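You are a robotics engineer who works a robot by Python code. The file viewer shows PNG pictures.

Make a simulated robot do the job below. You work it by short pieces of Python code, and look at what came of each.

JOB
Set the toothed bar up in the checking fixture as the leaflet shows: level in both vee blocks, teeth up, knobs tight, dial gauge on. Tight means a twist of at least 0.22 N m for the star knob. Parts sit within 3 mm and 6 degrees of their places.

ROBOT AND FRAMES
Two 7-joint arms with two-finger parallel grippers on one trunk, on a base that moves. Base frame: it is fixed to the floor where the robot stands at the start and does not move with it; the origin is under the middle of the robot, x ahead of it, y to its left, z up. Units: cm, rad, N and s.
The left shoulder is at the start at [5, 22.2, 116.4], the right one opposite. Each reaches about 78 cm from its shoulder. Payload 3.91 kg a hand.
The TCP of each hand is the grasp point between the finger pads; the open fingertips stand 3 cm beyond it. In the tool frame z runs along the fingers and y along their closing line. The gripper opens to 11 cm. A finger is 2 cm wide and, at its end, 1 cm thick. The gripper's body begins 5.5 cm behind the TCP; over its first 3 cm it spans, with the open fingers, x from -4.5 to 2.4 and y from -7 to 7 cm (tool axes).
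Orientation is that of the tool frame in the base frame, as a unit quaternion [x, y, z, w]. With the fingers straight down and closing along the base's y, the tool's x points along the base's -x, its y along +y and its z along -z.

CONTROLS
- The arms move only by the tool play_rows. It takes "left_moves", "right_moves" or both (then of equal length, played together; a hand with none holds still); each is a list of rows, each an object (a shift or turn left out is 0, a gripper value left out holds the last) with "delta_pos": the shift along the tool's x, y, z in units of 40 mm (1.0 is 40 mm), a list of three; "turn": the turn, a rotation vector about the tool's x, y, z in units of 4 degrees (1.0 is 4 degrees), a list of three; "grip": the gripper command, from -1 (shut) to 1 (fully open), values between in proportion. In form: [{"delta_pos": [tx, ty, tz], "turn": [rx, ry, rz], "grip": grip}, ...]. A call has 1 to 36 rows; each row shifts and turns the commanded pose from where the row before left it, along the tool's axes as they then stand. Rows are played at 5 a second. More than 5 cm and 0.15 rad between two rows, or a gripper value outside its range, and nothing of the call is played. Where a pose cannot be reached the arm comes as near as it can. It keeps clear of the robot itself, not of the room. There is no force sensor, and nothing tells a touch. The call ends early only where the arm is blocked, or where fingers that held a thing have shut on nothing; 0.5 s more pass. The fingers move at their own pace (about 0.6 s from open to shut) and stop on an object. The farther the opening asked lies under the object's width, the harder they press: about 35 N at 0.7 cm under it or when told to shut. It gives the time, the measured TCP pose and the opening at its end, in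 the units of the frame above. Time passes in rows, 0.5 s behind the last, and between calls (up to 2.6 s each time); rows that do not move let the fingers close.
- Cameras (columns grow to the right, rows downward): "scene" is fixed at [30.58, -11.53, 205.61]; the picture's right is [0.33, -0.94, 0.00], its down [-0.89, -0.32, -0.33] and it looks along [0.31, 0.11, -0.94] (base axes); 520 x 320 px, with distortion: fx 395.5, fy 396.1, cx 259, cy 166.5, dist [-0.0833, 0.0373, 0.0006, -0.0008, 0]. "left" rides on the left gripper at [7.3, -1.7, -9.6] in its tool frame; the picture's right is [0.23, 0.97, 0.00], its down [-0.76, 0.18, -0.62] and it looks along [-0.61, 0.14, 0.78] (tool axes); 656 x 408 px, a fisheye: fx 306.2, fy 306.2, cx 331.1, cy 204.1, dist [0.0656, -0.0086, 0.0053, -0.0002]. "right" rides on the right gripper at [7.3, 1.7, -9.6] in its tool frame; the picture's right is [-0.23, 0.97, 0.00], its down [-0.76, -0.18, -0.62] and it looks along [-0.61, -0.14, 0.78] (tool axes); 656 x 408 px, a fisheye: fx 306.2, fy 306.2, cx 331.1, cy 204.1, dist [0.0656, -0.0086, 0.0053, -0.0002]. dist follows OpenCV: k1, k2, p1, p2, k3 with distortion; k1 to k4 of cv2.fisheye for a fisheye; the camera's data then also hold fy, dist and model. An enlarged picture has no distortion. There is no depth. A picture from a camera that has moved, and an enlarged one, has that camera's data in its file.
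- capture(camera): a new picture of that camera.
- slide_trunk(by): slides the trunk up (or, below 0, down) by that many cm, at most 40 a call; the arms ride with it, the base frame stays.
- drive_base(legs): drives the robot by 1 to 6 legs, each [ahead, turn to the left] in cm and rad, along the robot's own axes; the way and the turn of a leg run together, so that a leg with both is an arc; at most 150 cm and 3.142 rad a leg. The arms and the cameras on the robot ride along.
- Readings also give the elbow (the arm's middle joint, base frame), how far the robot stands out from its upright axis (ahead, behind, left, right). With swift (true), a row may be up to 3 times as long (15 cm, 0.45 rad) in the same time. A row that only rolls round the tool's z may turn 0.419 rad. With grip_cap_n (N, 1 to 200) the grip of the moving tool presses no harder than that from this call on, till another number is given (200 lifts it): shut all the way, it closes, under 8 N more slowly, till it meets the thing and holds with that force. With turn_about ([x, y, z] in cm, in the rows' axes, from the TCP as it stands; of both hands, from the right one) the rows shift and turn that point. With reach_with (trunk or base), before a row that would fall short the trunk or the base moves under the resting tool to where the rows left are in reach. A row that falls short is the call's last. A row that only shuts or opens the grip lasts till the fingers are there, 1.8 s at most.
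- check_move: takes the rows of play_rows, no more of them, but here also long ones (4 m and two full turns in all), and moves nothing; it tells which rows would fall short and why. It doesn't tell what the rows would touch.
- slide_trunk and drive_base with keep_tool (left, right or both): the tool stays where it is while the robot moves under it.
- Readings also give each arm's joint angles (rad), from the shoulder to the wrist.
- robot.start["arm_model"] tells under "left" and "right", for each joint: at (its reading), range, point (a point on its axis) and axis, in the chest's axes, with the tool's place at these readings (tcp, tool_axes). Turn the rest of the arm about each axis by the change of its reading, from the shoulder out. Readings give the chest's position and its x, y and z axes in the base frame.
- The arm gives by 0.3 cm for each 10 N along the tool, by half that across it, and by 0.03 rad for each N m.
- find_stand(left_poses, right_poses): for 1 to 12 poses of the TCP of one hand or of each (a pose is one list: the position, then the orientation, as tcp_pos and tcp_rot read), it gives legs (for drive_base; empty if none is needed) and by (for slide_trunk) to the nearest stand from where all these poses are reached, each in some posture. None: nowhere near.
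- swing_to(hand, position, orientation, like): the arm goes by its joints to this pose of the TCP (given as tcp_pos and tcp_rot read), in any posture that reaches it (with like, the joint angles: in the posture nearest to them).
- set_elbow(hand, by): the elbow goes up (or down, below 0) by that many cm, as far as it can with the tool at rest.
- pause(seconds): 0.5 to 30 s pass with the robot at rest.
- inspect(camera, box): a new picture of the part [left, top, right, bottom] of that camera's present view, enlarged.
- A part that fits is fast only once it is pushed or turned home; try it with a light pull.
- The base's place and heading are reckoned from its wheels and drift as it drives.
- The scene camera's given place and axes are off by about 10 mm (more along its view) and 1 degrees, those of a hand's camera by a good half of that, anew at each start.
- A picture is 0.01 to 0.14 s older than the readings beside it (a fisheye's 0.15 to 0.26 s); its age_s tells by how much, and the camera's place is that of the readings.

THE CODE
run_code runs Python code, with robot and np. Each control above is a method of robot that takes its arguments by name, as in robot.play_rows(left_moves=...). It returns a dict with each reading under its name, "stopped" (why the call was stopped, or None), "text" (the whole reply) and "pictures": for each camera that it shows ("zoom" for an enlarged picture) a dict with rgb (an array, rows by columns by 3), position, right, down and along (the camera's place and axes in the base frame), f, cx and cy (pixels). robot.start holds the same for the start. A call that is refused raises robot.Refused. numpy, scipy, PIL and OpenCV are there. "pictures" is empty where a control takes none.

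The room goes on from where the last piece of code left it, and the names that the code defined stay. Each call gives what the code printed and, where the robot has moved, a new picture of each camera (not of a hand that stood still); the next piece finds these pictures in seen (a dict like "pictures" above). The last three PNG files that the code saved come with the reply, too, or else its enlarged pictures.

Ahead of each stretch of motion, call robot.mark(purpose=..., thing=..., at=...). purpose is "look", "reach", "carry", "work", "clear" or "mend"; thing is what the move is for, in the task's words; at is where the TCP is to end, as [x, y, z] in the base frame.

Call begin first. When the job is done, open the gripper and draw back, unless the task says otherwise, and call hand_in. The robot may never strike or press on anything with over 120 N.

Request:
begin()

```text
The code runs in /workdir/runs/start0.
time_s: 0.0
left_tcp_pos: [45.38, 35.17, 116.55]
left_tcp_rot: [0.0, 1.0, 0.0, 0.0]
left_gripper_width: 10.98
left_joint angles: [-0.569, 2.316, 0.677, 1.452, 2.178, -1.607, 0.342]
left_elbow: [17.92, 43.33, 133.22]
right_tcp_pos: [33.48, -6.45, 113.33]
right_tcp_rot: [0.001, 1.0, 0.0, -0.001]
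right_gripper_width: 11.03
right_joint angles: [1.953, 0.496, -1.428, 1.946, -1.134, 1.737, -1.628]
right_elbow: [29.9, -34.73, 127.06]
trunk travel left (down, up): [-40.6, 7.6]
robot x, y, heading: [0.14, 0.37, -0.0]
stands out: [49.8, 29.3, 50.4, 40.5]
chest position: [0.01, 0.03, 116.44]
chest axes: [[1.0, 0.0, 0.0], [0.0, 1.0, 0.0], [0.0, 0.0, 1.0]]
at 0 s; pictures: scene, right, left
```

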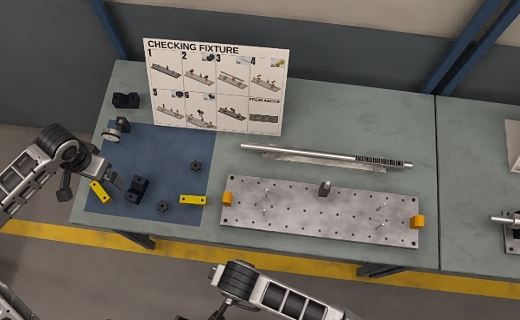

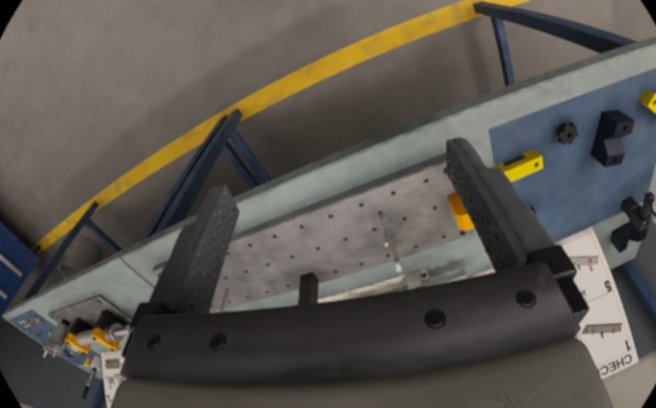

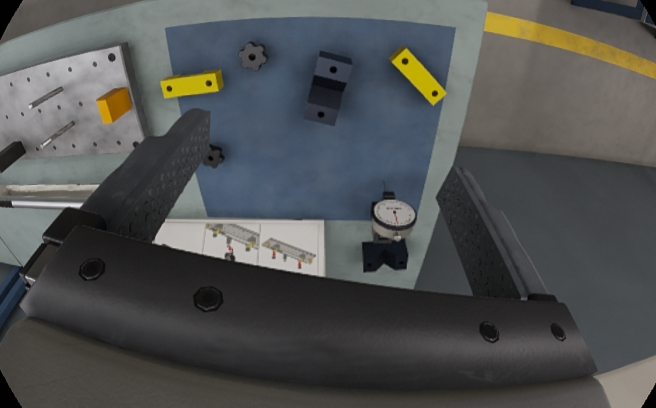

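```python
print(robot.start.keys())
print(robot.start['arm_model'])
from PIL import Image
r=robot.inspect(camera='scene', box=[140,30,300,140])
print(r['text'])
z=r['pictures']['zoom']
print({k:v for k,v in z.items() if k!='rgb'}, z['rgb'].shape)
```

```text
dict_keys(['stopped', 'text', 'time_s', 'left_tcp_pos', 'left_tcp_rot', 'left_gripper_width', 'left_joint angles', 'left_elbow', 'right_tcp_pos', 'right_tcp_rot', 'right_gripper_width', 'right_joint angles', 'right_elbow', 'trunk travel left (down, up)', 'robot x, y, heading', 'stands out', 'chest position', 'chest axes', 'pictures', 'arm_model'])
{'left': {'at': [-0.56863, 2.31535, 0.67771, 1.45194, 2.17852, -1.6078, 0.34174], 'range': [[-1.15192, 2.96706], [-0.40143, 2.56563], [-2.56563, 2.56563], [0.03491, 2.51327], [-2.86234, 2.86234], [-2.00713, 2.00713], [-3.00197, 3.00197]], 'point': [[5.0, 15.78, 0.0], [5.0, 22.22, 0.0], [8.26, 28.79, 5.1], [17.67, 43.26, 16.93], [26.85, 41.74, 18.41], [45.29, 35.18, 19.14], [45.29, 35.18, 13.64]], 'axis': [[0.0, -1.0, 0.0], [0.8427, 0.0, -0.5384], [-0.3648, -0.7354, -0.571], [0.22, 0.5278, -0.8204], [-0.9416, 0.3347, -0.0371], [-0.335, -0.9422, 0.0], [0.0, 0.0, 1.0]], 'slides': [False, False, False, False, False, False, False], 'tcp': [45.3, 35.18, 0.14], 'tool_axes': [[-1.0, -0.0002, 0.0], [-0.0002, 1.0, 0.0], [0.0, 0.0, -1.0]]}, 'right': {'at': [1.9525, 0.49532, -1.42785, 1.94552, -1.13377, 1.73748, -1.62857], 'range': [[-1.15192, 2.96706], [-0.40143, 2.56563], [-2.56563, 2.56563], [0.03491, 2.51327], [-2.86234, 2.86234], [-2.00713, 2.00713], [-3.00197, 3.00197]], 'point': [[5.0, -15.78, 0.0], [5.0, -22.22, 0.0], [12.29, -26.47, 2.93], [30.07, -34.63, 10.37], [32.4, -25.8, 12.73], [33.54, -6.52, 15.99], [33.54, -6.52, 10.49]], 'axis': [[0.0, -1.0, 0.0], [0.3725, 0.0, -0.928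], [0.8165, -0.4753, 0.3277], [-0.4315, -0.1253, 0.8934], [0.0581, 0.9844, 0.1661], [-0.9983, 0.0589, -0.0002], [0.0002, 0.0003, -1.0]], 'slides': [False, False, False, False, False, False, False], 'tcp': [33.54, -6.52, -3.01], 'tool_axes': [[-1.0, 0.0011, -0.0002], [0.0011, 1.0, 0.0003], [0.0002, 0.0003, -1.0]]}}
2.86 times; it has an f, cx and cy of its own
{'position': array([ 30.58, -11.53, 205.61]), 'right': array([ 0.3344, -0.9424,  0.    ]), 'down': array([-0.8903, -0.3159, -0.3279]), 'along': array([ 0.3091,  0.1097, -0.9447]), 'f': 1131.8, 'cx': 373.5, 'cy': 396.6, 'age_s': 0.043} (321, 520, 3)
at 0 s; pictures: 002_zoom.png
```

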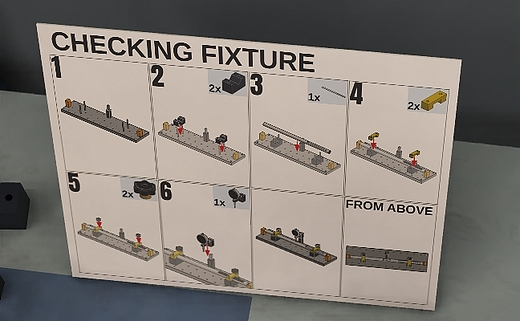

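```python
import cv2
def zoom(cam, box):
    r=robot.inspect(camera=cam, box=list(box))
    return r['pictures']['zoom']
def save(name, a, s=1):
    im=Image.fromarray(np.ascontiguousarray(a).astype(np.uint8))
    if s!=1: im=im.resize((int(im.width*s), int(im.height*s)), Image.LANCZOS)
    im.save(name)
zs=[zoom('scene',b) for b in ([143,46,219,94],[213,50,289,98],[146,87,222,133],[211,90,287,137])]
print([ (z['rgb'].shape,z['f']) for z in zs])
save('a.png',np.vstack([zs[0]['rgb'],zs[1]['rgb']]),2)
save('b.png',np.vstack([zs[2]['rgb'],zs[3]['rgb']]),2)
```

```text
[((321, 520, 3), 2568.4), ((321, 520, 3), 2605.1), ((321, 520, 3), 2670.5), ((321, 520, 3), 2686.7)]
at 0 s; pictures: a.png, b.png
```

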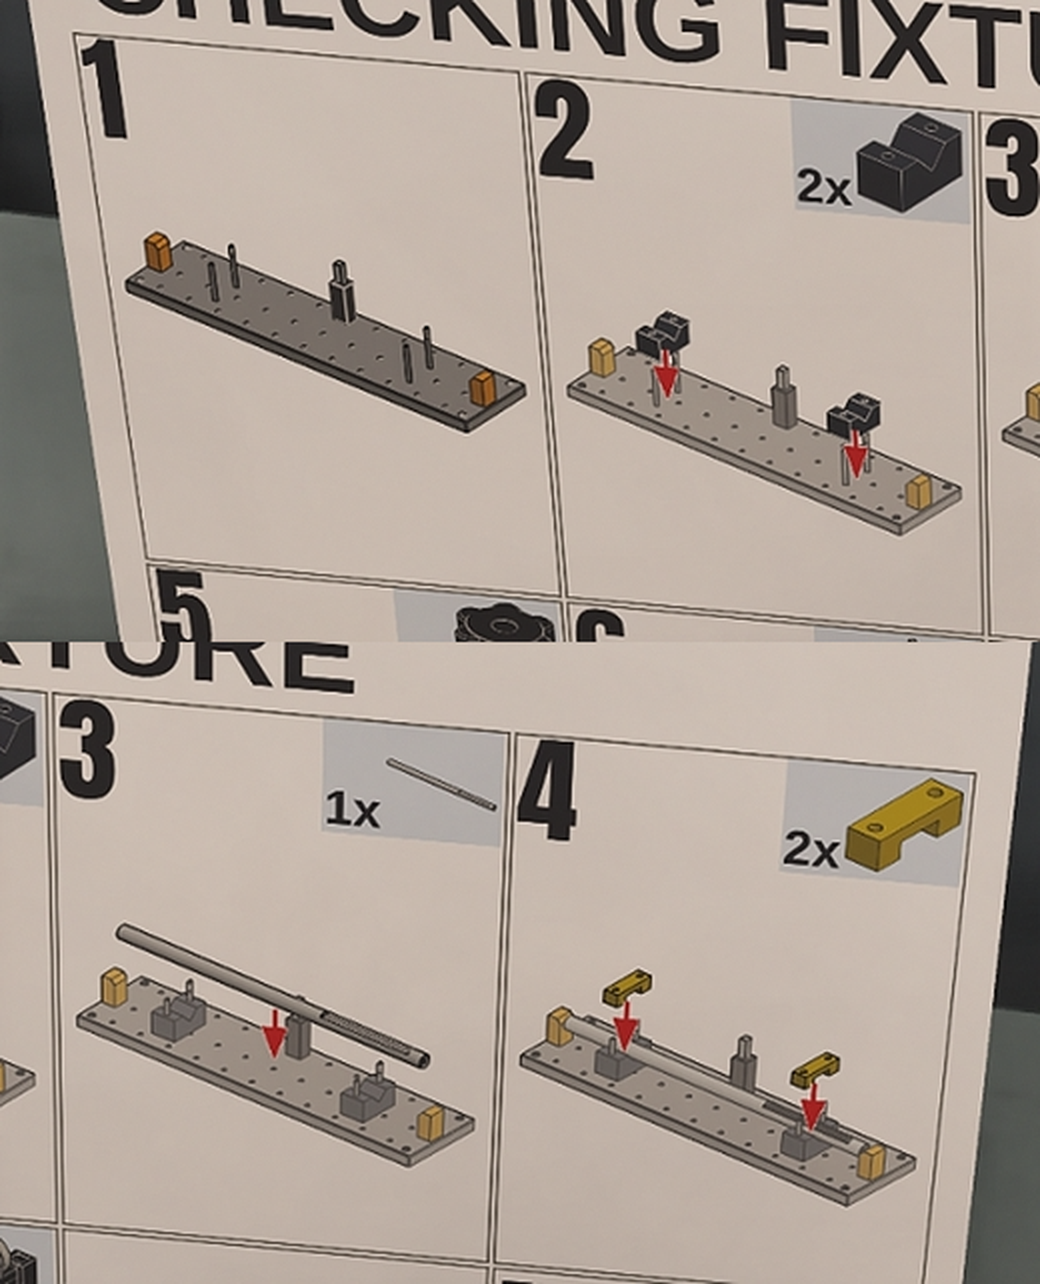

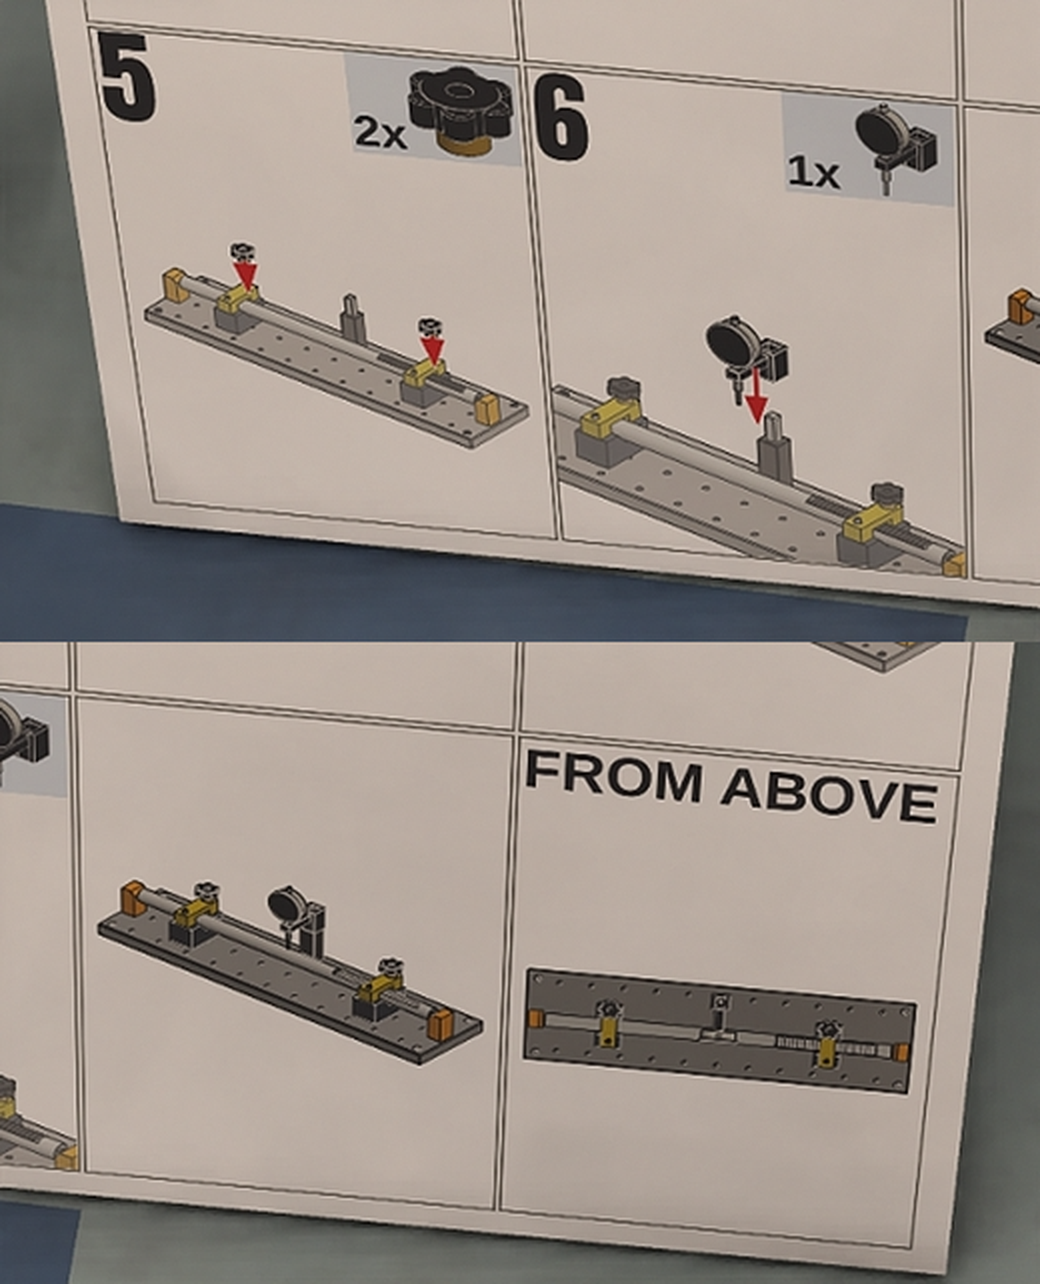

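```python
Z={}
Z['p1']=zoom('scene',[78,80,165,150]); Z['p2']=zoom('scene',[78,160,165,220]); Z['p3']=zoom('scene',[140,155,230,220])
for k in Z: print(k,{a:v for a,v in Z[k].items() if a in('f','cx','cy')})
save('a.png',Z['p1']['rgb'],2);save('b.png',Z['p2']['rgb'],2);save('c.png',Z['p3']['rgb'],2)
```

```text
p1 {'f': 1772.6, 'cx': 884.9, 'cy': 395.0}
p2 {'f': 2084.1, 'cx': 993.4, 'cy': 34.7}
p3 {'f': 1940.0, 'cx': 625.1, 'cy': 56.6}
at 0 s; pictures: a.png, b.png, c.png
```

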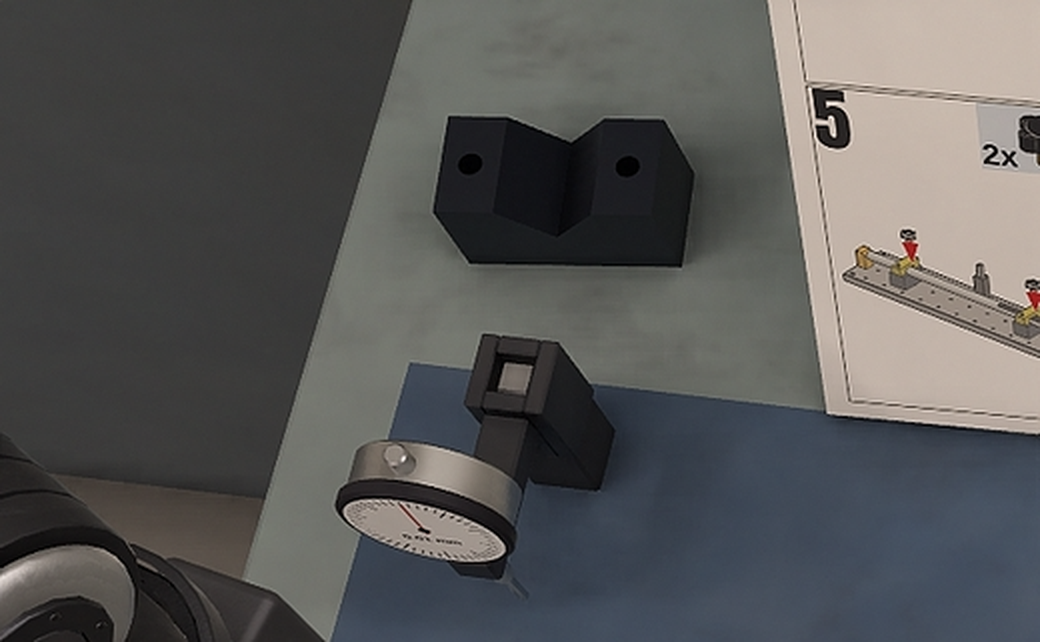

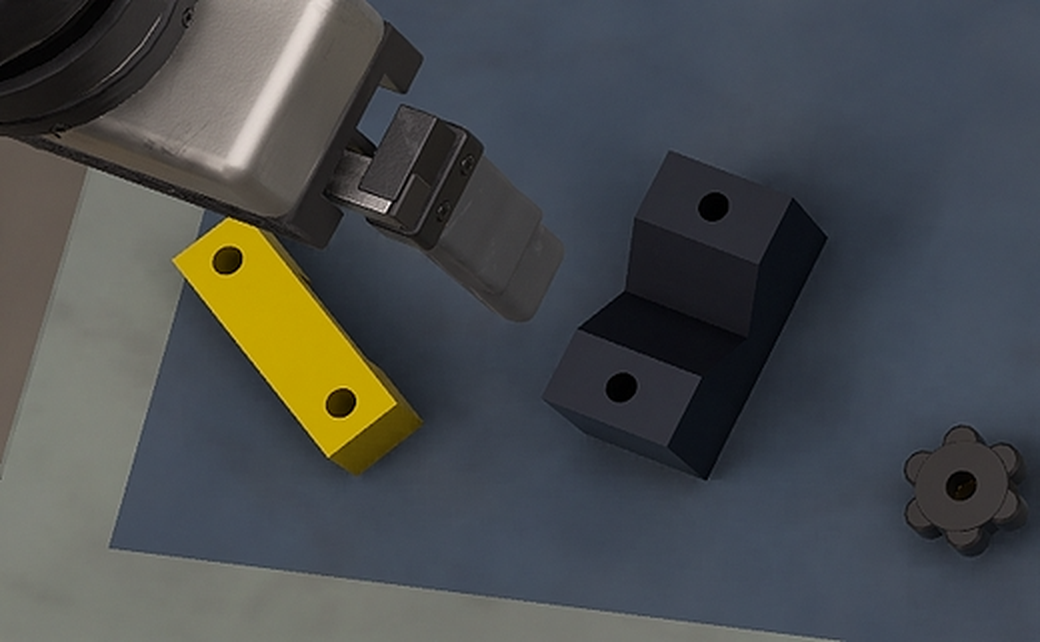

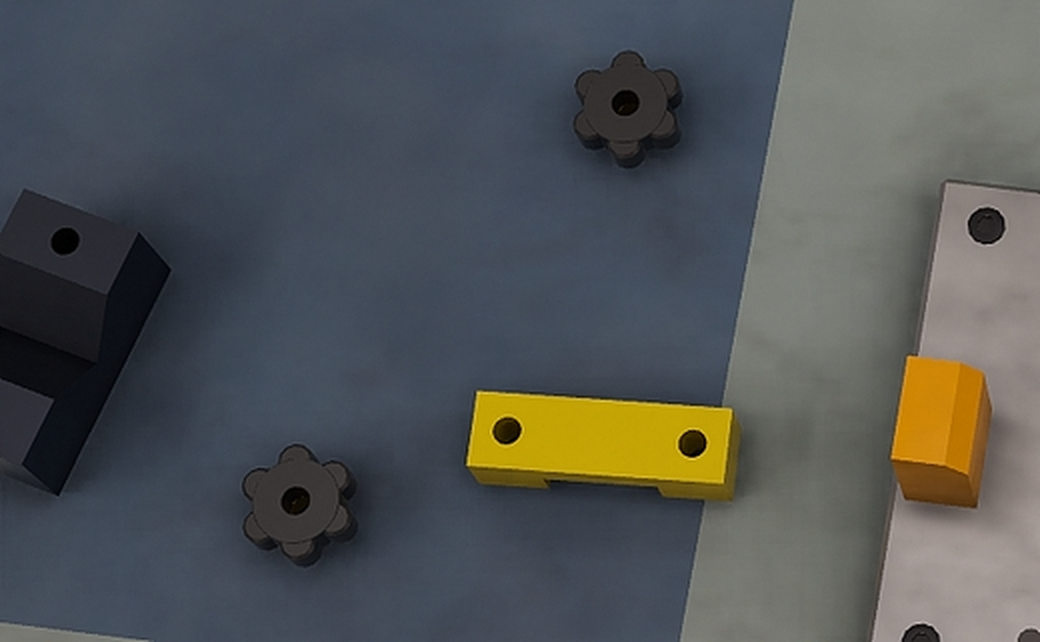

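```python
Z['f1']=zoom('scene',[212,165,300,235]); Z['f2']=zoom('scene',[345,185,432,255]); Z['f3']=zoom('scene',[230,125,430,250])
for k in Z: print(k,{a:v for a,v in Z[k].items() if a in('f','cx','cy')})
save('a.png',Z['f1']['rgb'],2);save('b.png',Z['f2']['rgb'],2);save('c.png',Z['f3']['rgb'],2)
```

```text
p1 {'f': 1772.6, 'cx': 884.9, 'cy': 395.0}
p2 {'f': 2084.1, 'cx': 993.4, 'cy': 34.7}
p3 {'f': 1940.0, 'cx': 625.1, 'cy': 56.6}
f1 {'f': 1812.2, 'cx': 273.6, 'cy': 6.6}
f2 {'f': 1776.9, 'cx': -330.5, 'cy': -83.4}
f3 {'f': 999.2, 'cx': 76.5, 'cy': 106.5}
at 0 s; pictures: a.png, b.png, c.png
```

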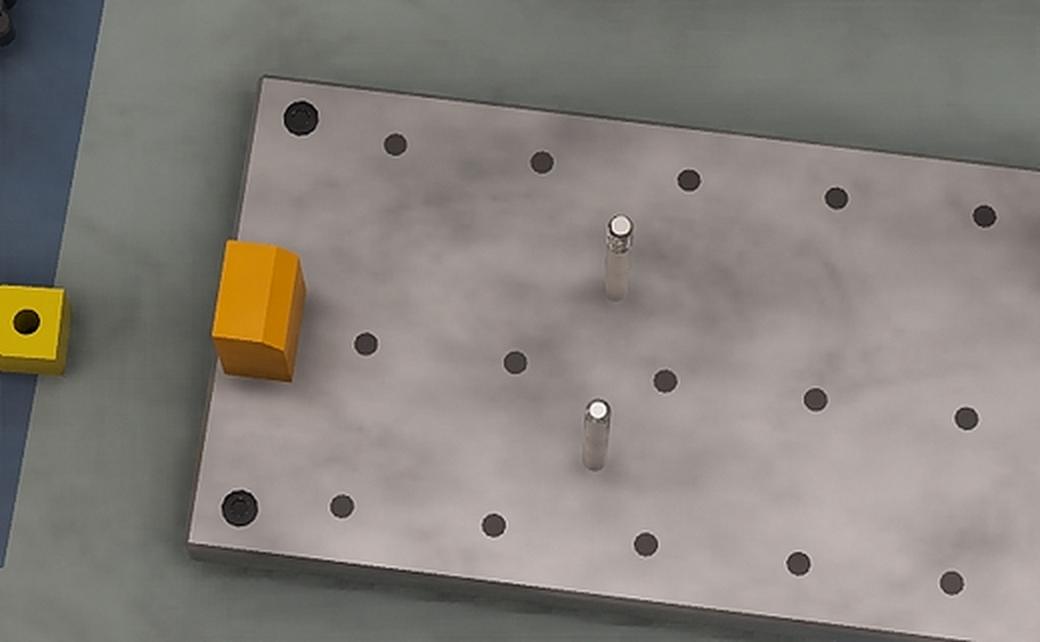

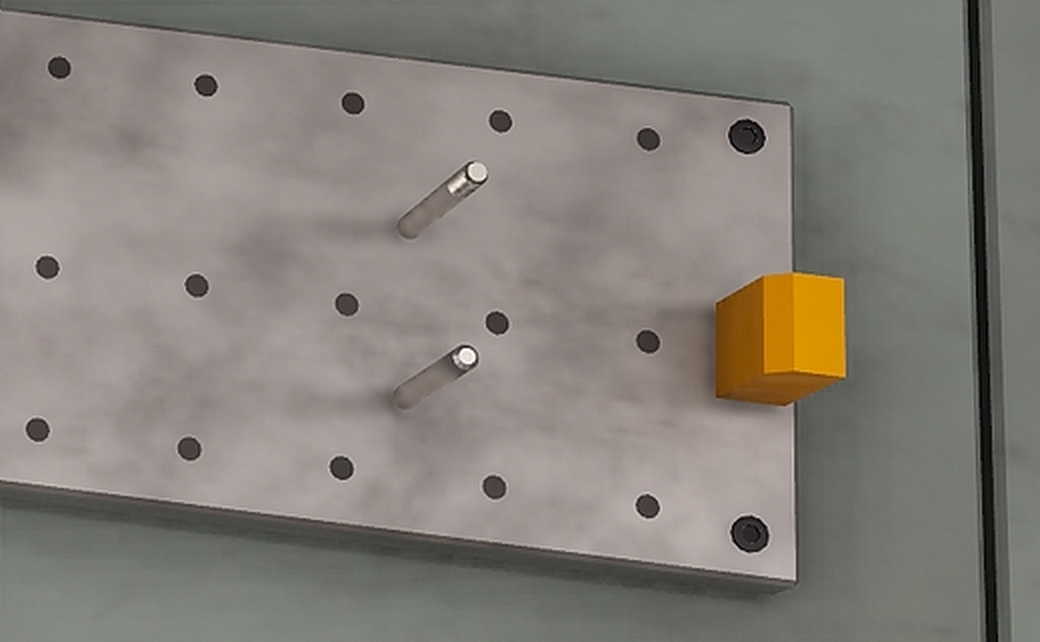

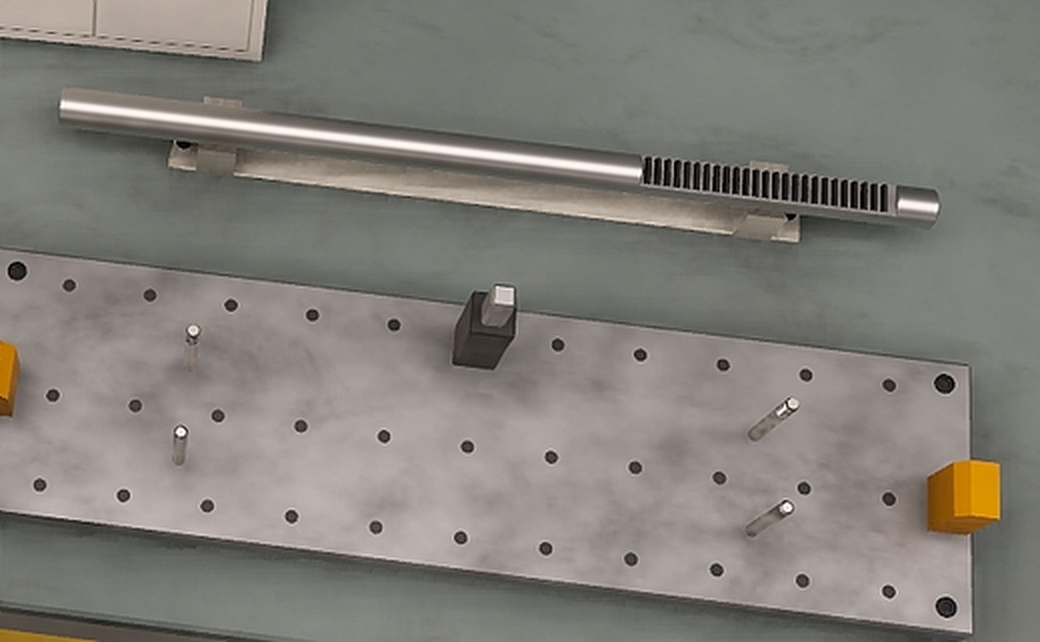

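```python
Z['l1']=zoom('left',[290,30,460,135]); Z['l2']=zoom('left',[150,25,310,125]); Z['l3']=zoom('left',[0,35,190,175])
for k in Z: print(k,{a:v for a,v in Z[k].items() if a!='rgb'})
save('a.png',Z['l1']['rgb'],1.6);save('b.png',Z['l2']['rgb'],1.6);save('c.png',Z['l3']['rgb'],1.6)
print({a:v for a,v in robot.start['pictures']['left'].items() if a!='rgb'})
```

```text
p1 {'position': array([ 30.58, -11.53, 205.61]), 'right': array([ 0.3344, -0.9424,  0.    ]), 'down': array([-0.8903, -0.3159, -0.3279]), 'along': array([ 0.3091,  0.1097, -0.9447]), 'f': 1772.6, 'cx': 884.9, 'cy': 395.0, 'age_s': 0.043}
p2 {'position': array([ 30.58, -11.53, 205.61]), 'right': array([ 0.3344, -0.9424,  0.    ]), 'down': array([-0.8903, -0.3159, -0.3279]), 'along': array([ 0.3091,  0.1097, -0.9447]), 'f': 2084.1, 'cx': 993.4, 'cy': 34.7, 'age_s': 0.043}
p3 {'position': array([ 30.58, -11.53, 205.61]), 'right': array([ 0.3344, -0.9424,  0.    ]), 'down': array([-0.8903, -0.3159, -0.3279]), 'along': array([ 0.3091,  0.1097, -0.9447]), 'f': 1940.0, 'cx': 625.1, 'cy': 56.6, 'age_s': 0.043}
f1 {'position': array([ 30.58, -11.53, 205.61]), 'right': array([ 0.3344, -0.9424,  0.    ]), 'down': array([-0.8903, -0.3159, -0.3279]), 'along': array([ 0.3091,  0.1097, -0.9447]), 'f': 1812.2, 'cx': 273.6, 'cy': 6.6, 'age_s': 0.043}
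f2 {'position': array([ 30.58, -11.53, 205.61]), 'right': array([ 0.3344, -0.9424,  0.    ]), 'down': array([-0.8903, -0.3159, -0.3279]), 'along': array([ 0.3091,  0.1097, -0.9447]), 'f': 1776.9, 'cx': -330.5, 'cy': -83.4, 'age_s': 0.043}
f3 {'position': array([ 30.58, -11.53, 205.61]), 'right': array([ 0.3344, -0.9424,  0.    ]), 'down': array([-0.8903, -0.3159, -0.3279]), 'along': array([ 0.3091,  0.1097, -0.9447]), 'f': 999.2, 'cx': 76.5, 'cy': 106.5, 'age_s': 0.043}
l1 {'position': array([ 37.94,  33.56, 126.16]), 'right': array([-2.276e-01,  9.738e-01,  7.000e-04]), 'down': array([0.7605, 0.1773, 0.6246]), 'along': array([ 0.6081,  0.1427, -0.7809]), 'f': 1031.2, 'cx': 152.3, 'cy': 786.4, 'age_s': 0.175}
l2 {'position': array([ 37.94,  33.56, 126.16]), 'right': array([-2.276e-01,  9.738e-01,  7.000e-04]), 'down': array([0.7605, 0.1773, 0.6246]), 'along': array([ 0.6081,  0.1427, -0.7809]), 'f': 991.4, 'cx': 725.4, 'cy': 817.0, 'age_s': 0.175}
l3 {'position': array([ 37.94,  33.56, 126.16]), 'right': array([-2.276e-01,  9.738e-01,  7.000e-04]), 'down': array([0.7605, 0.1773, 0.6246]), 'along': array([ 0.6081,  0.1427, -0.7809]), 'f': 321.0, 'cx': 688.2, 'cy': 688.2, 'age_s': 0.175}
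{'position': array([ 37.94,  33.56, 126.16]), 'right': array([-2.276e-01,  9.738e-01,  7.000e-04]), 'down': array([0.7605, 0.1773, 0.6246]), 'along': array([ 0.6081,  0.1427, -0.7809]), 'f': 306.2, 'cx': 331.1, 'cy': 204.1, 'fy': 306.2, 'dist': array([ 0.0656, -0.0086,  0.0053, -0.0002]), 'model': 'fisheye', 'age_s': 0.175}
at 0 s; pictures: a.png, b.png, c.png
```

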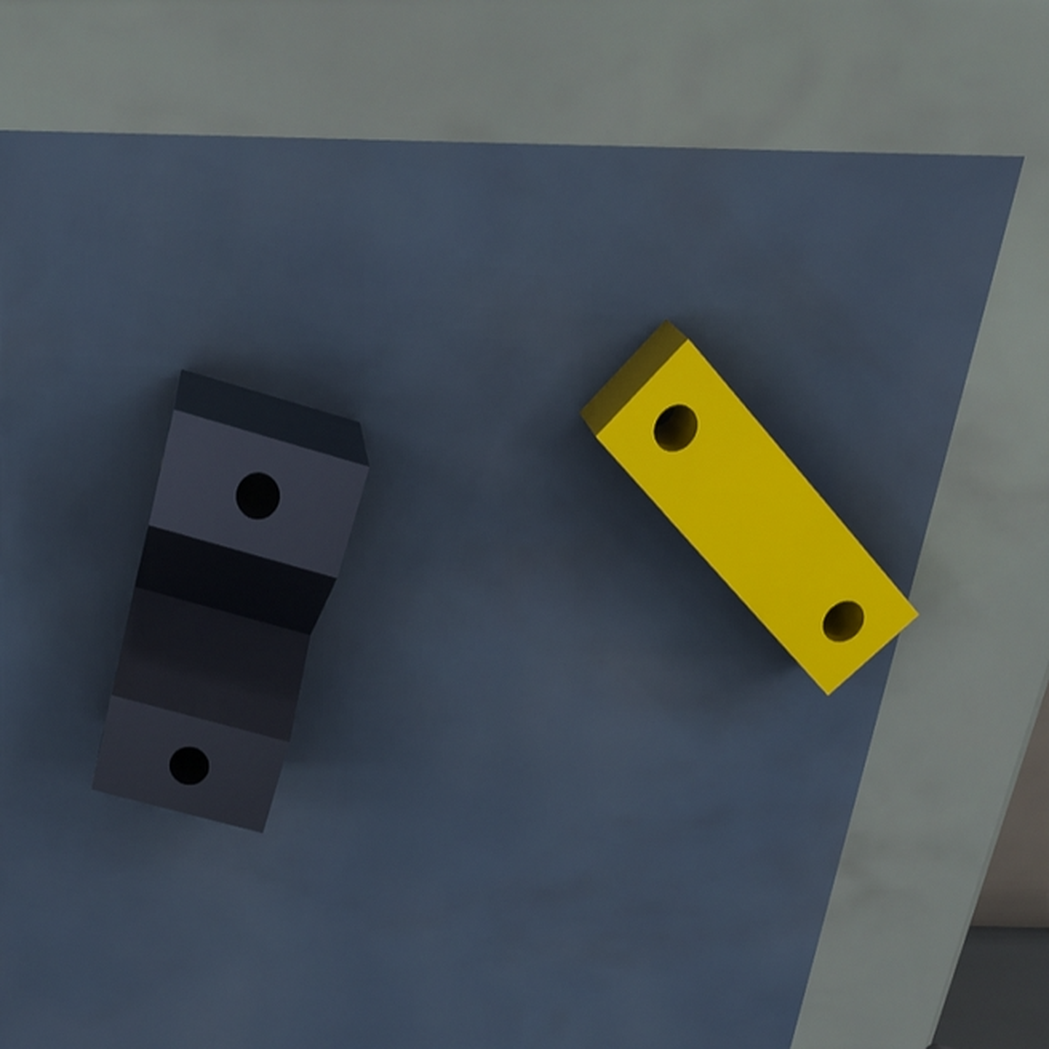

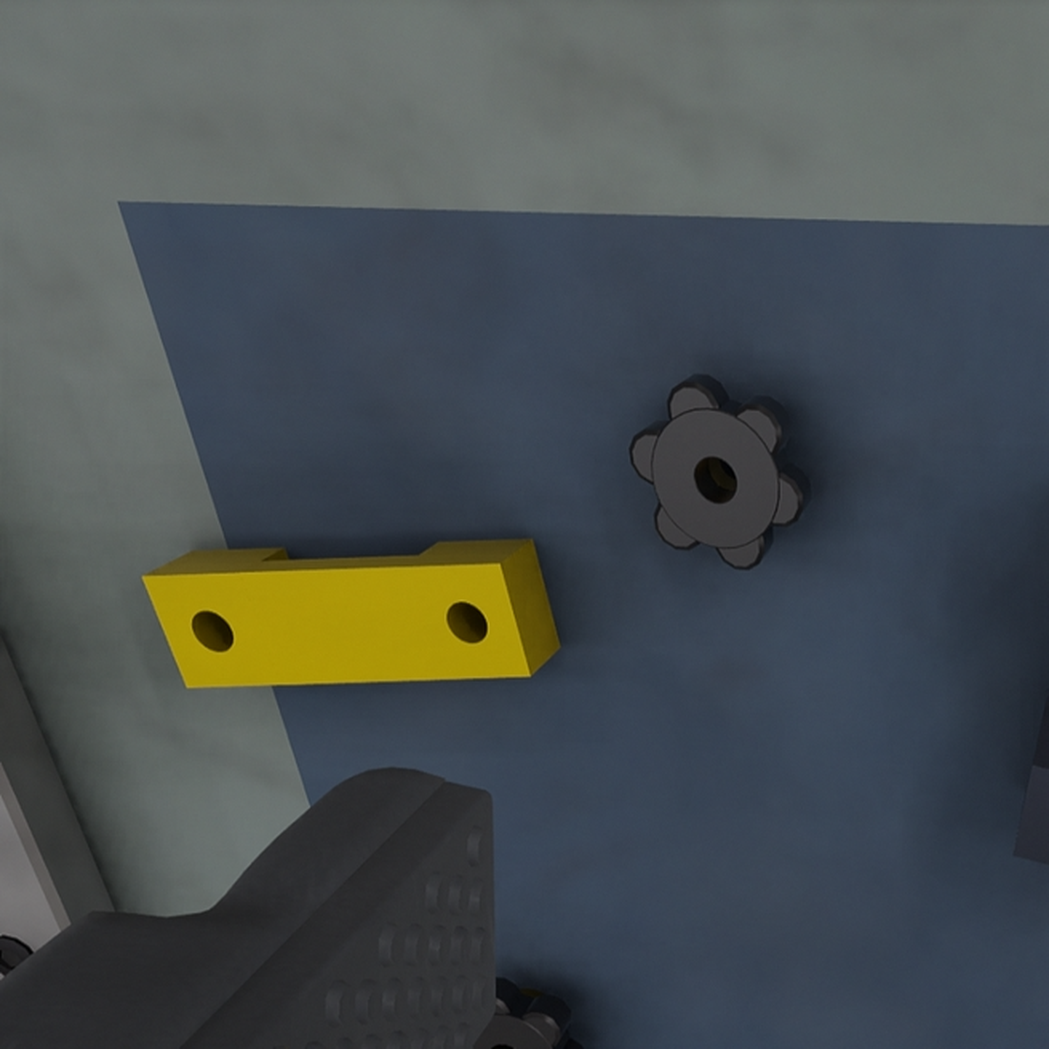

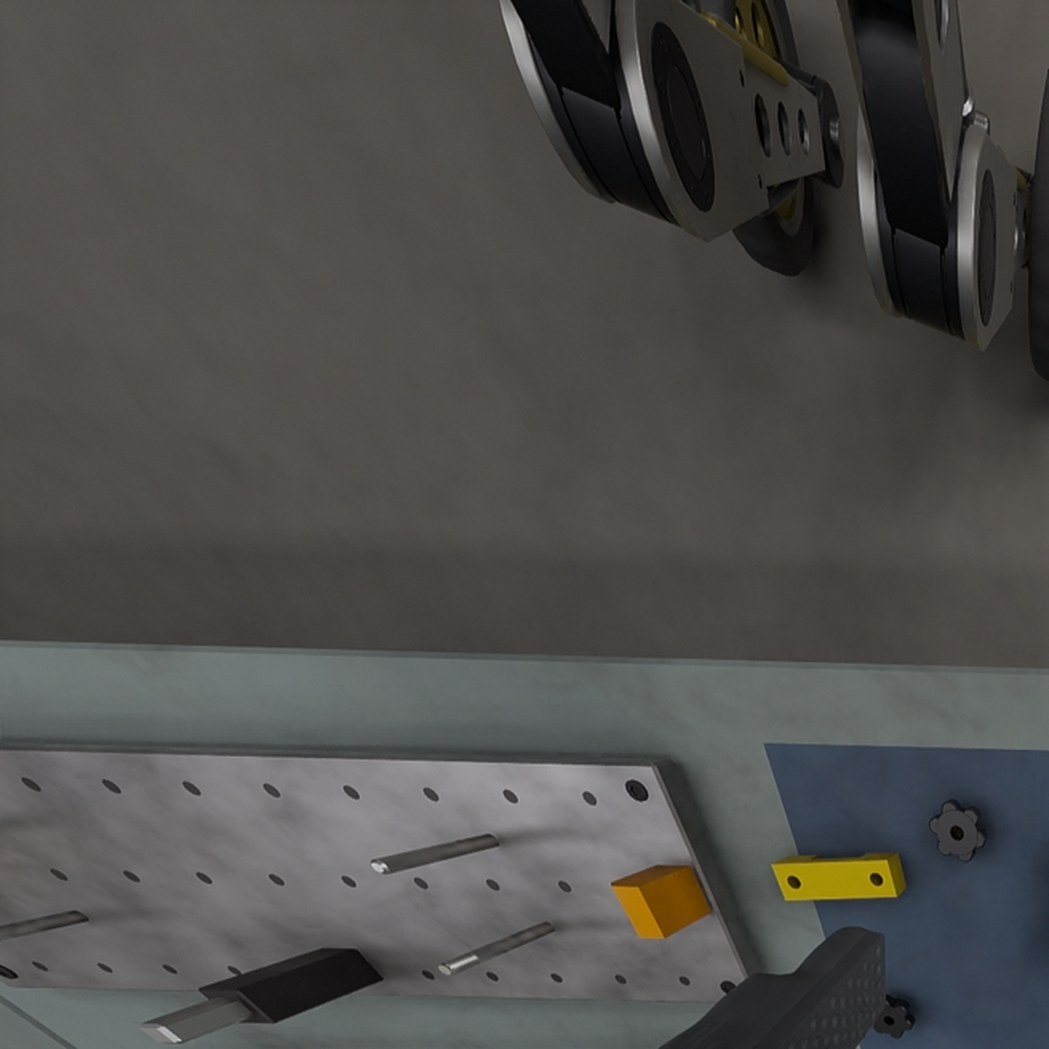

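```python
Z['l4']=zoom('left',[310,175,470,280]); Z['r1']=zoom('right',[215,150,480,320]); Z['r2']=zoom('right',[480,80,656,260])
for k in ['l4','r1','r2']: print(k,{a:v for a,v in Z[k].items() if a!='rgb'})
save('a.png',Z['l4']['rgb'],1.6);save('b.png',Z['r1']['rgb'],1.6);save('c.png',Z['r2']['rgb'],1.6)
```

```text
l4 {'position': array([ 37.94,  33.56, 126.16]), 'right': array([-2.276e-01,  9.738e-01,  7.000e-04]), 'down': array([0.7605, 0.1773, 0.6246]), 'along': array([ 0.6081,  0.1427, -0.7809]), 'f': 1172.8, 'cx': 82.1, 'cy': 230.4, 'age_s': 0.175}
r1 {'position': array([ 26.19,  -4.79, 122.93]), 'right': array([2.277e-01, 9.737e-01, 7.000e-04]), 'down': array([ 0.7608, -0.1784,  0.6239]), 'along': array([ 0.6077, -0.1415, -0.7815]), 'f': 687.4, 'cx': 282.7, 'cy': 248.2, 'age_s': 0.167}
r2 {'position': array([ 26.19,  -4.79, 122.93]), 'right': array([2.277e-01, 9.737e-01, 7.000e-04]), 'down': array([ 0.7608, -0.1784,  0.6239]), 'along': array([ 0.6077, -0.1415, -0.7815]), 'f': 570.2, 'cx': -297.5, 'cy': 432.5, 'age_s': 0.167}
at 0 s; pictures: a.png, b.png, c.png
```

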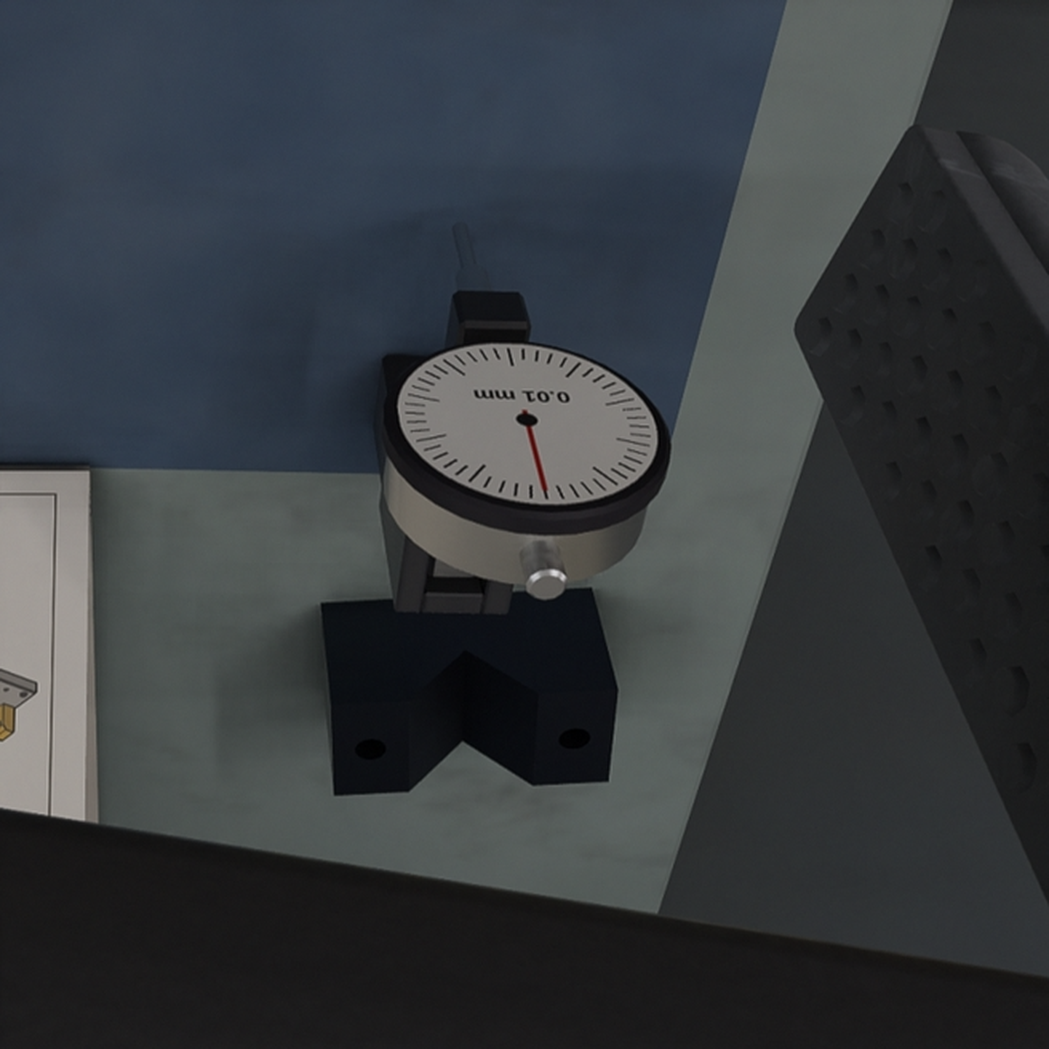

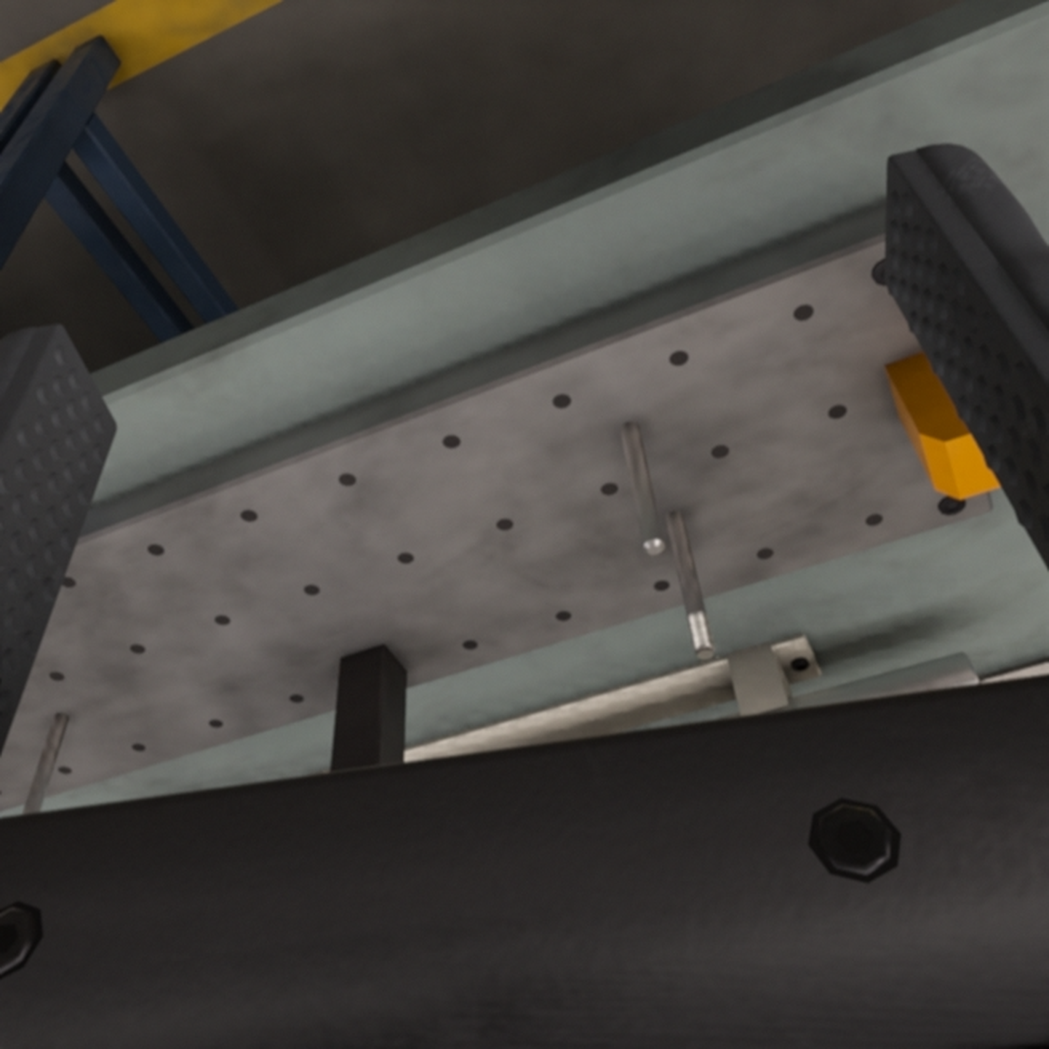

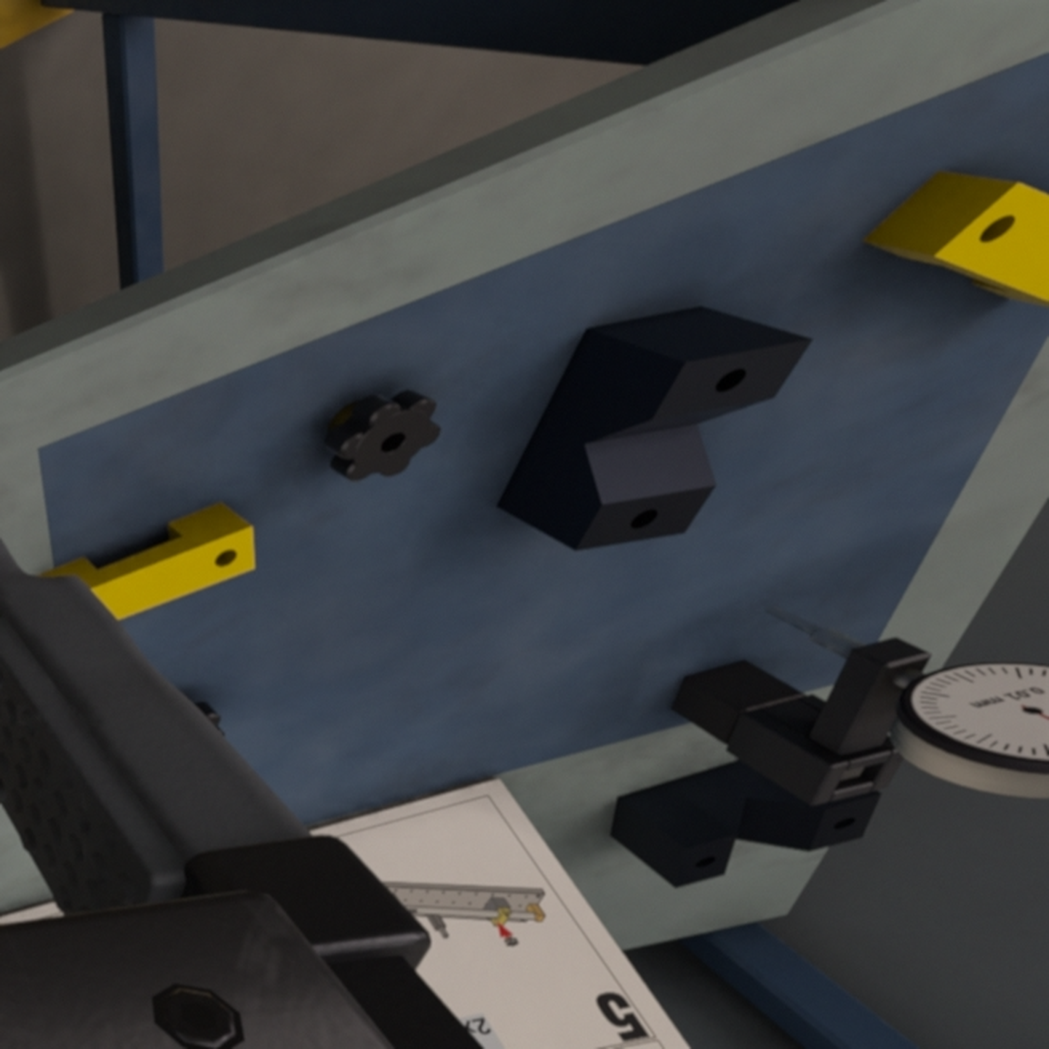

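```python
from scipy.spatial.transform import Rotation as Rot
from scipy.optimize import least_squares
from scipy import ndimage as ndi
np.set_printoptions(precision=3,suppress=True,linewidth=160)
ST=dict(robot.start)
def tag(z,cam,st):
    z['cam']=cam
    if cam!='scene':
        z['tp']=np.array(st[cam+'_tcp_pos'],float); z['tq']=np.array(st[cam+'_tcp_rot'],float)
    return z
for k in Z: tag(Z[k],{'p':'scene','f':'scene','l':'left','r':'right'}[k[0]],ST)
OBS={}
def blob(z,u,v,rad,dark=True):
    g=z['rgb'].astype(float).sum(2)
    if not dark: g=-g
    g=ndi.gaussian_filter(g,0.6)
    R=int(rad*1.7+2); ui,vi=int(round(u)),int(round(v))
    y0,x0=max(vi-R,0),max(ui-R,0)
    p=g[y0:vi+R+1,x0:ui+R+1]
    yy,xx=np.mgrid[y0:y0+p.shape[0],x0:x0+p.shape[1]]
    d=np.hypot(xx-u,yy-v)
    fg=np.percentile(p[d<max(rad*0.6,1.2)],80); bg=np.median(p[(d>rad*1.3)&(d<rad*1.7+1)])
    m=p<(fg+bg)/2
    lab,n=ndi.label(m); l=lab[vi-y0,ui-x0]
    if l==0: return u,v,0
    m=ndi.binary_fill_holes(lab==l)
    w=np.clip((bg-p)/(bg-fg),0,1)*ndi.binary_dilation(m); w[ndi.binary_erosion(m)]=1
    return (w*xx).sum()/w.sum(),(w*yy).sum()/w.sum(),w.sum()
def add(k,s,pts,rad=None,dark=True,sig=None):
    for n,(X,Y) in pts.items():
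        u,v=(X+.5)/s-.5,(Y+.5)/s-.5
        sg=sig or 1.0
        if rad:
            u2,v2,a=blob(Z[k],u,v,rad/s,dark)
            if a==0 or np.hypot(u2-u,v2-v)>max(2,0.25*rad/s): print('blob?',k,n,round(u2-u,1),round(v2-v,1))
            else: u,v=u2,v2; sg=sig or 0.4
        OBS[(k,n)]=(u,v,sg)
def row(p,i0,l): return {f'{p}{i0+i}':x for i,x in enumerate(l) if x}
add('f1',2,{**row('hf',0,[(395,144),(542,162),(689,180),(836,198),(984,216)]),**row('hm',0,[(366,344),(515,362),(665,381),(815,399),(966,418)]),**row('hn',0,[(342,506),(493,525),(646,544),(798,563),(951,583)])},12)
add('f2',2,{**row('hf',6,[(59,67),(205,85),(352,103),(500,121),(648,139)]),**row('hm',6,[(47,267),(196,285),(346,304),(497,323),(648,341)]),**row('hn',6,[(37,429),(189,448),(341,467),(494,487),(647,506)])},12)
add('f3',2,{'hm5':(467,446),'hn5':(460,537),'hm0':(53,395),'hm10':(889,498),'hf0':(69,286),'hn10':(888,591)},7)
add('r1',1.6,{**row('hn',0,[(803,312),(679,358),(561,401),(451,441),(347,479),(249,515),(156,549)]),**row('hm',0,[(837,411),(720,451),(609,489),(504,524),(405,557),(311,590),(222,620),(137,648),(57,676)]),**row('hf',0,[(873,519),(765,553),(661,585),(563,615),(470,645),None,(296,698),(215,723),(138,747),(65,770)])},9)
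add('l3',1.6,{**row('hn',0,[(589,798),(510,796),(431,794),(351,792),(271,790),(191,788),(111,786),(31,784)]),**row('hm',1,[(565,886),(493,885),(421,883),(349,881),(276,880),(204,878),(131,876),(59,874)]),**row('hf',0,[(684,980),(621,979),(556,977),(492,976),(428,974)])},8)
# studs
add('f1',2,{'sLf':(621,225),'sLn':(598,409)},9,False)
add('f2',2,{'sRf':(477,172),'sRn':(467,356)},9,False)
add('r1',1.6,{'sLf':(704,653),'sLn':(654,548)})
add('l3',1.6,{'sLf':(445,969),'sLn':(377,866)})
add('f3',2,{'post':(504,295)}); add('l3',1.6,{'post':(160,1033)},sig=2)
# parts
add('p2',2,{'v1n':(621,387),'v1f':(713,206),'c1n':(341,402),'c1f':(227,260),'k1':(961,485)},15)
add('p3',2,{'c2l':(507,430),'c2r':(692,443),'k1':(294,500),'k2':(625,102),'v1f':(65,240)},14)
add('p1',2,{'v2l':(469,164),'v2r':(627,166)},12)
add('l1',1.6,{'v1n':(258,495),'v1f':(189,765),'c1n':(676,427),'c1f':(843,621)},22)
add('l2',1.6,{'c2l':(467,622),'c2r':(212,631),'k1':(715,479)},21)
add('l4',1.6,{'v2l':(574,738),'v2r':(370,748)},14)
add('r2',1.6,{'v1n':(731,380),'v1f':(644,518),'c1n':(997,228),'c2l':(226,557),'k1':(394,441),'v2l':(845,823),'v2r':(706,861)},13)
add('p2',2,{'matNL':(109,547)}); add('l1',1.6,{'matNL':(1024,156)})
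add('l2',1.6,{'matNR':(118,201)}); add('r2',1.6,{'matNR':(39,448)})
Z['p4']=zoom('scene',[165,195,250,245]); tag(Z['p4'],'scene',ST)
save('a.png',Z['p4']['rgb'],2)
CAL={c:np.zeros(6) for c in('scene','left','right')}
def campose(z,cal=None):
    cal=(cal or CAL)[z['cam']]
    R=np.array([z['right'],z['down'],z['along']]).T
    U,_,Vt=np.linalg.svd(R); R=U@Vt
    return np.array(z['position'])+R@cal[:3], R@Rot.from_rotvec(cal[3:]).as_matrix()
def proj(z,P,cal=None):
    p,R=campose(z,cal); q=(np.asarray(P,float)-p)@R
    return np.stack([z['f']*q[...,0]/q[...,2]+z['cx'],z['f']*q[...,1]/q[...,2]+z['cy']],-1)
def ray(z,u,v):
    p,R=campose(z); d=R@np.array([(u-z['cx'])/z['f'],(v-z['cy'])/z['f'],1]); return p,d/np.linalg.norm(d)
def tri(rs):
    A=sum(np.eye(3)-np.outer(d,d) for p,d in rs); b=sum((np.eye(3)-np.outer(d,d))@p for p,d in rs); return np.linalg.solve(A,b)
def onz(k,s,X,Y,h):
    p,d=ray(Z[k],(X+.5)/s-.5,(Y+.5)/s-.5); return p+d*(h-p[2])/d[2]
names=sorted({n for k,n in OBS})
for n in names:
    rs=[ray(Z[k],*OBS[(k,m)][:2]) for k,m in OBS if m==n]
    if len({Z[k]['cam'] for k,m in OBS if m==n})>1:
        P=tri(rs); print(n,P,[round(float(np.linalg.norm(np.cross(P-p,d))),2) for p,d in rs])
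```

```text
blob? l3 hf4 -4.1 -0.8
c1f [46.5   49.559 87.302] [0.34, 0.34]
c1n [44.003 43.891 88.022] [0.6, 0.49, 0.95]
c2l [51.784 20.323 88.549] [0.44, 0.41, 0.77]
c2r [53.05  14.881 88.203] [0.1, 0.1]
hf0 [62.84   5.404 88.828] [0.17, 0.15, 0.49, 0.35]
hf1 [63.931  0.611 88.865] [0.25, 0.43, 0.33]
hf2 [64.934 -4.191 88.909] [0.26, 0.42, 0.34]
hf3 [65.95  -8.987 88.934] [0.3, 0.45, 0.35]
hf4 [ 66.973 -13.778  88.908] [0.36, 0.53, 0.41]
hf6 [ 69.105 -23.333  89.293] [0.51, 0.51]
hf7 [ 70.267 -28.149  89.18 ] [0.58, 0.58]
hf8 [ 71.428 -32.99   89.041] [0.63, 0.63]
hf9 [ 72.568 -37.851  88.955] [0.67, 0.67]
hm0 [55.579  3.617 90.326] [0.03, 0.07, 0.1]
hm1 [57.163 -0.86  88.928] [0.29, 0.56, 0.44]
hm2 [58.185 -5.64  88.963] [0.32, 0.56, 0.44]
hm3 [ 59.215 -10.429  88.981] [0.37, 0.57, 0.45]
hm4 [ 60.252 -15.225  88.982] [0.42, 0.62, 0.46]
hm5 [ 61.31  -20.003  88.973] [0.45, 0.66, 0.47]
hm6 [ 62.374 -24.846  88.925] [0.51, 0.74, 0.5]
hm7 [ 63.454 -29.672  88.893] [0.54, 0.81, 0.53]
hm8 [ 64.53  -34.505  88.837] [0.58, 0.88, 0.56]
hn0 [50.843  2.8   88.89 ] [0.33, 0.71, 0.51]
hn1 [51.854 -2.001 88.959] [0.33, 0.68, 0.52]
hn2 [52.875 -6.787 88.999] [0.36, 0.67, 0.52]
hn3 [ 53.912 -11.574  89.014] [0.41, 0.69, 0.53]
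hn4 [ 54.968 -16.365  89.004] [0.47, 0.73, 0.54]
hn5 [ 56.015 -21.153  88.989] [0.49, 0.76, 0.56]
hn6 [ 57.095 -25.994  88.932] [0.55, 0.84, 0.57]
hn7 [ 58.044 -31.524  88.097] [0.11, 0.11]
k1 [47.466 25.609 88.542] [0.36, 0.36, 0.39, 0.97]
matNL [37.711 52.003 80.448] [0.08, 0.08]
matNR [46.008 12.902 86.353] [0.67, 0.67]
post [ 67.387 -19.221  98.755] [0.16, 0.16]
sLf [60.549 -3.181 96.334] [0.15, 0.37, 0.34]
sLn [54.907 -4.359 95.744] [0.21, 0.49, 0.45]
v1f [52.463 35.311 90.052] [0.39, 0.39, 0.39, 0.92]
v1n [46.858 35.566 89.88 ] [0.56, 0.43, 0.9]
v2l [76.003 55.208 90.046] [0.58, 0.64, 0.65]
v2r [77.802 49.661 90.07 ] [0.54, 0.59, 0.59]
at 0 s; pictures: a.png
```

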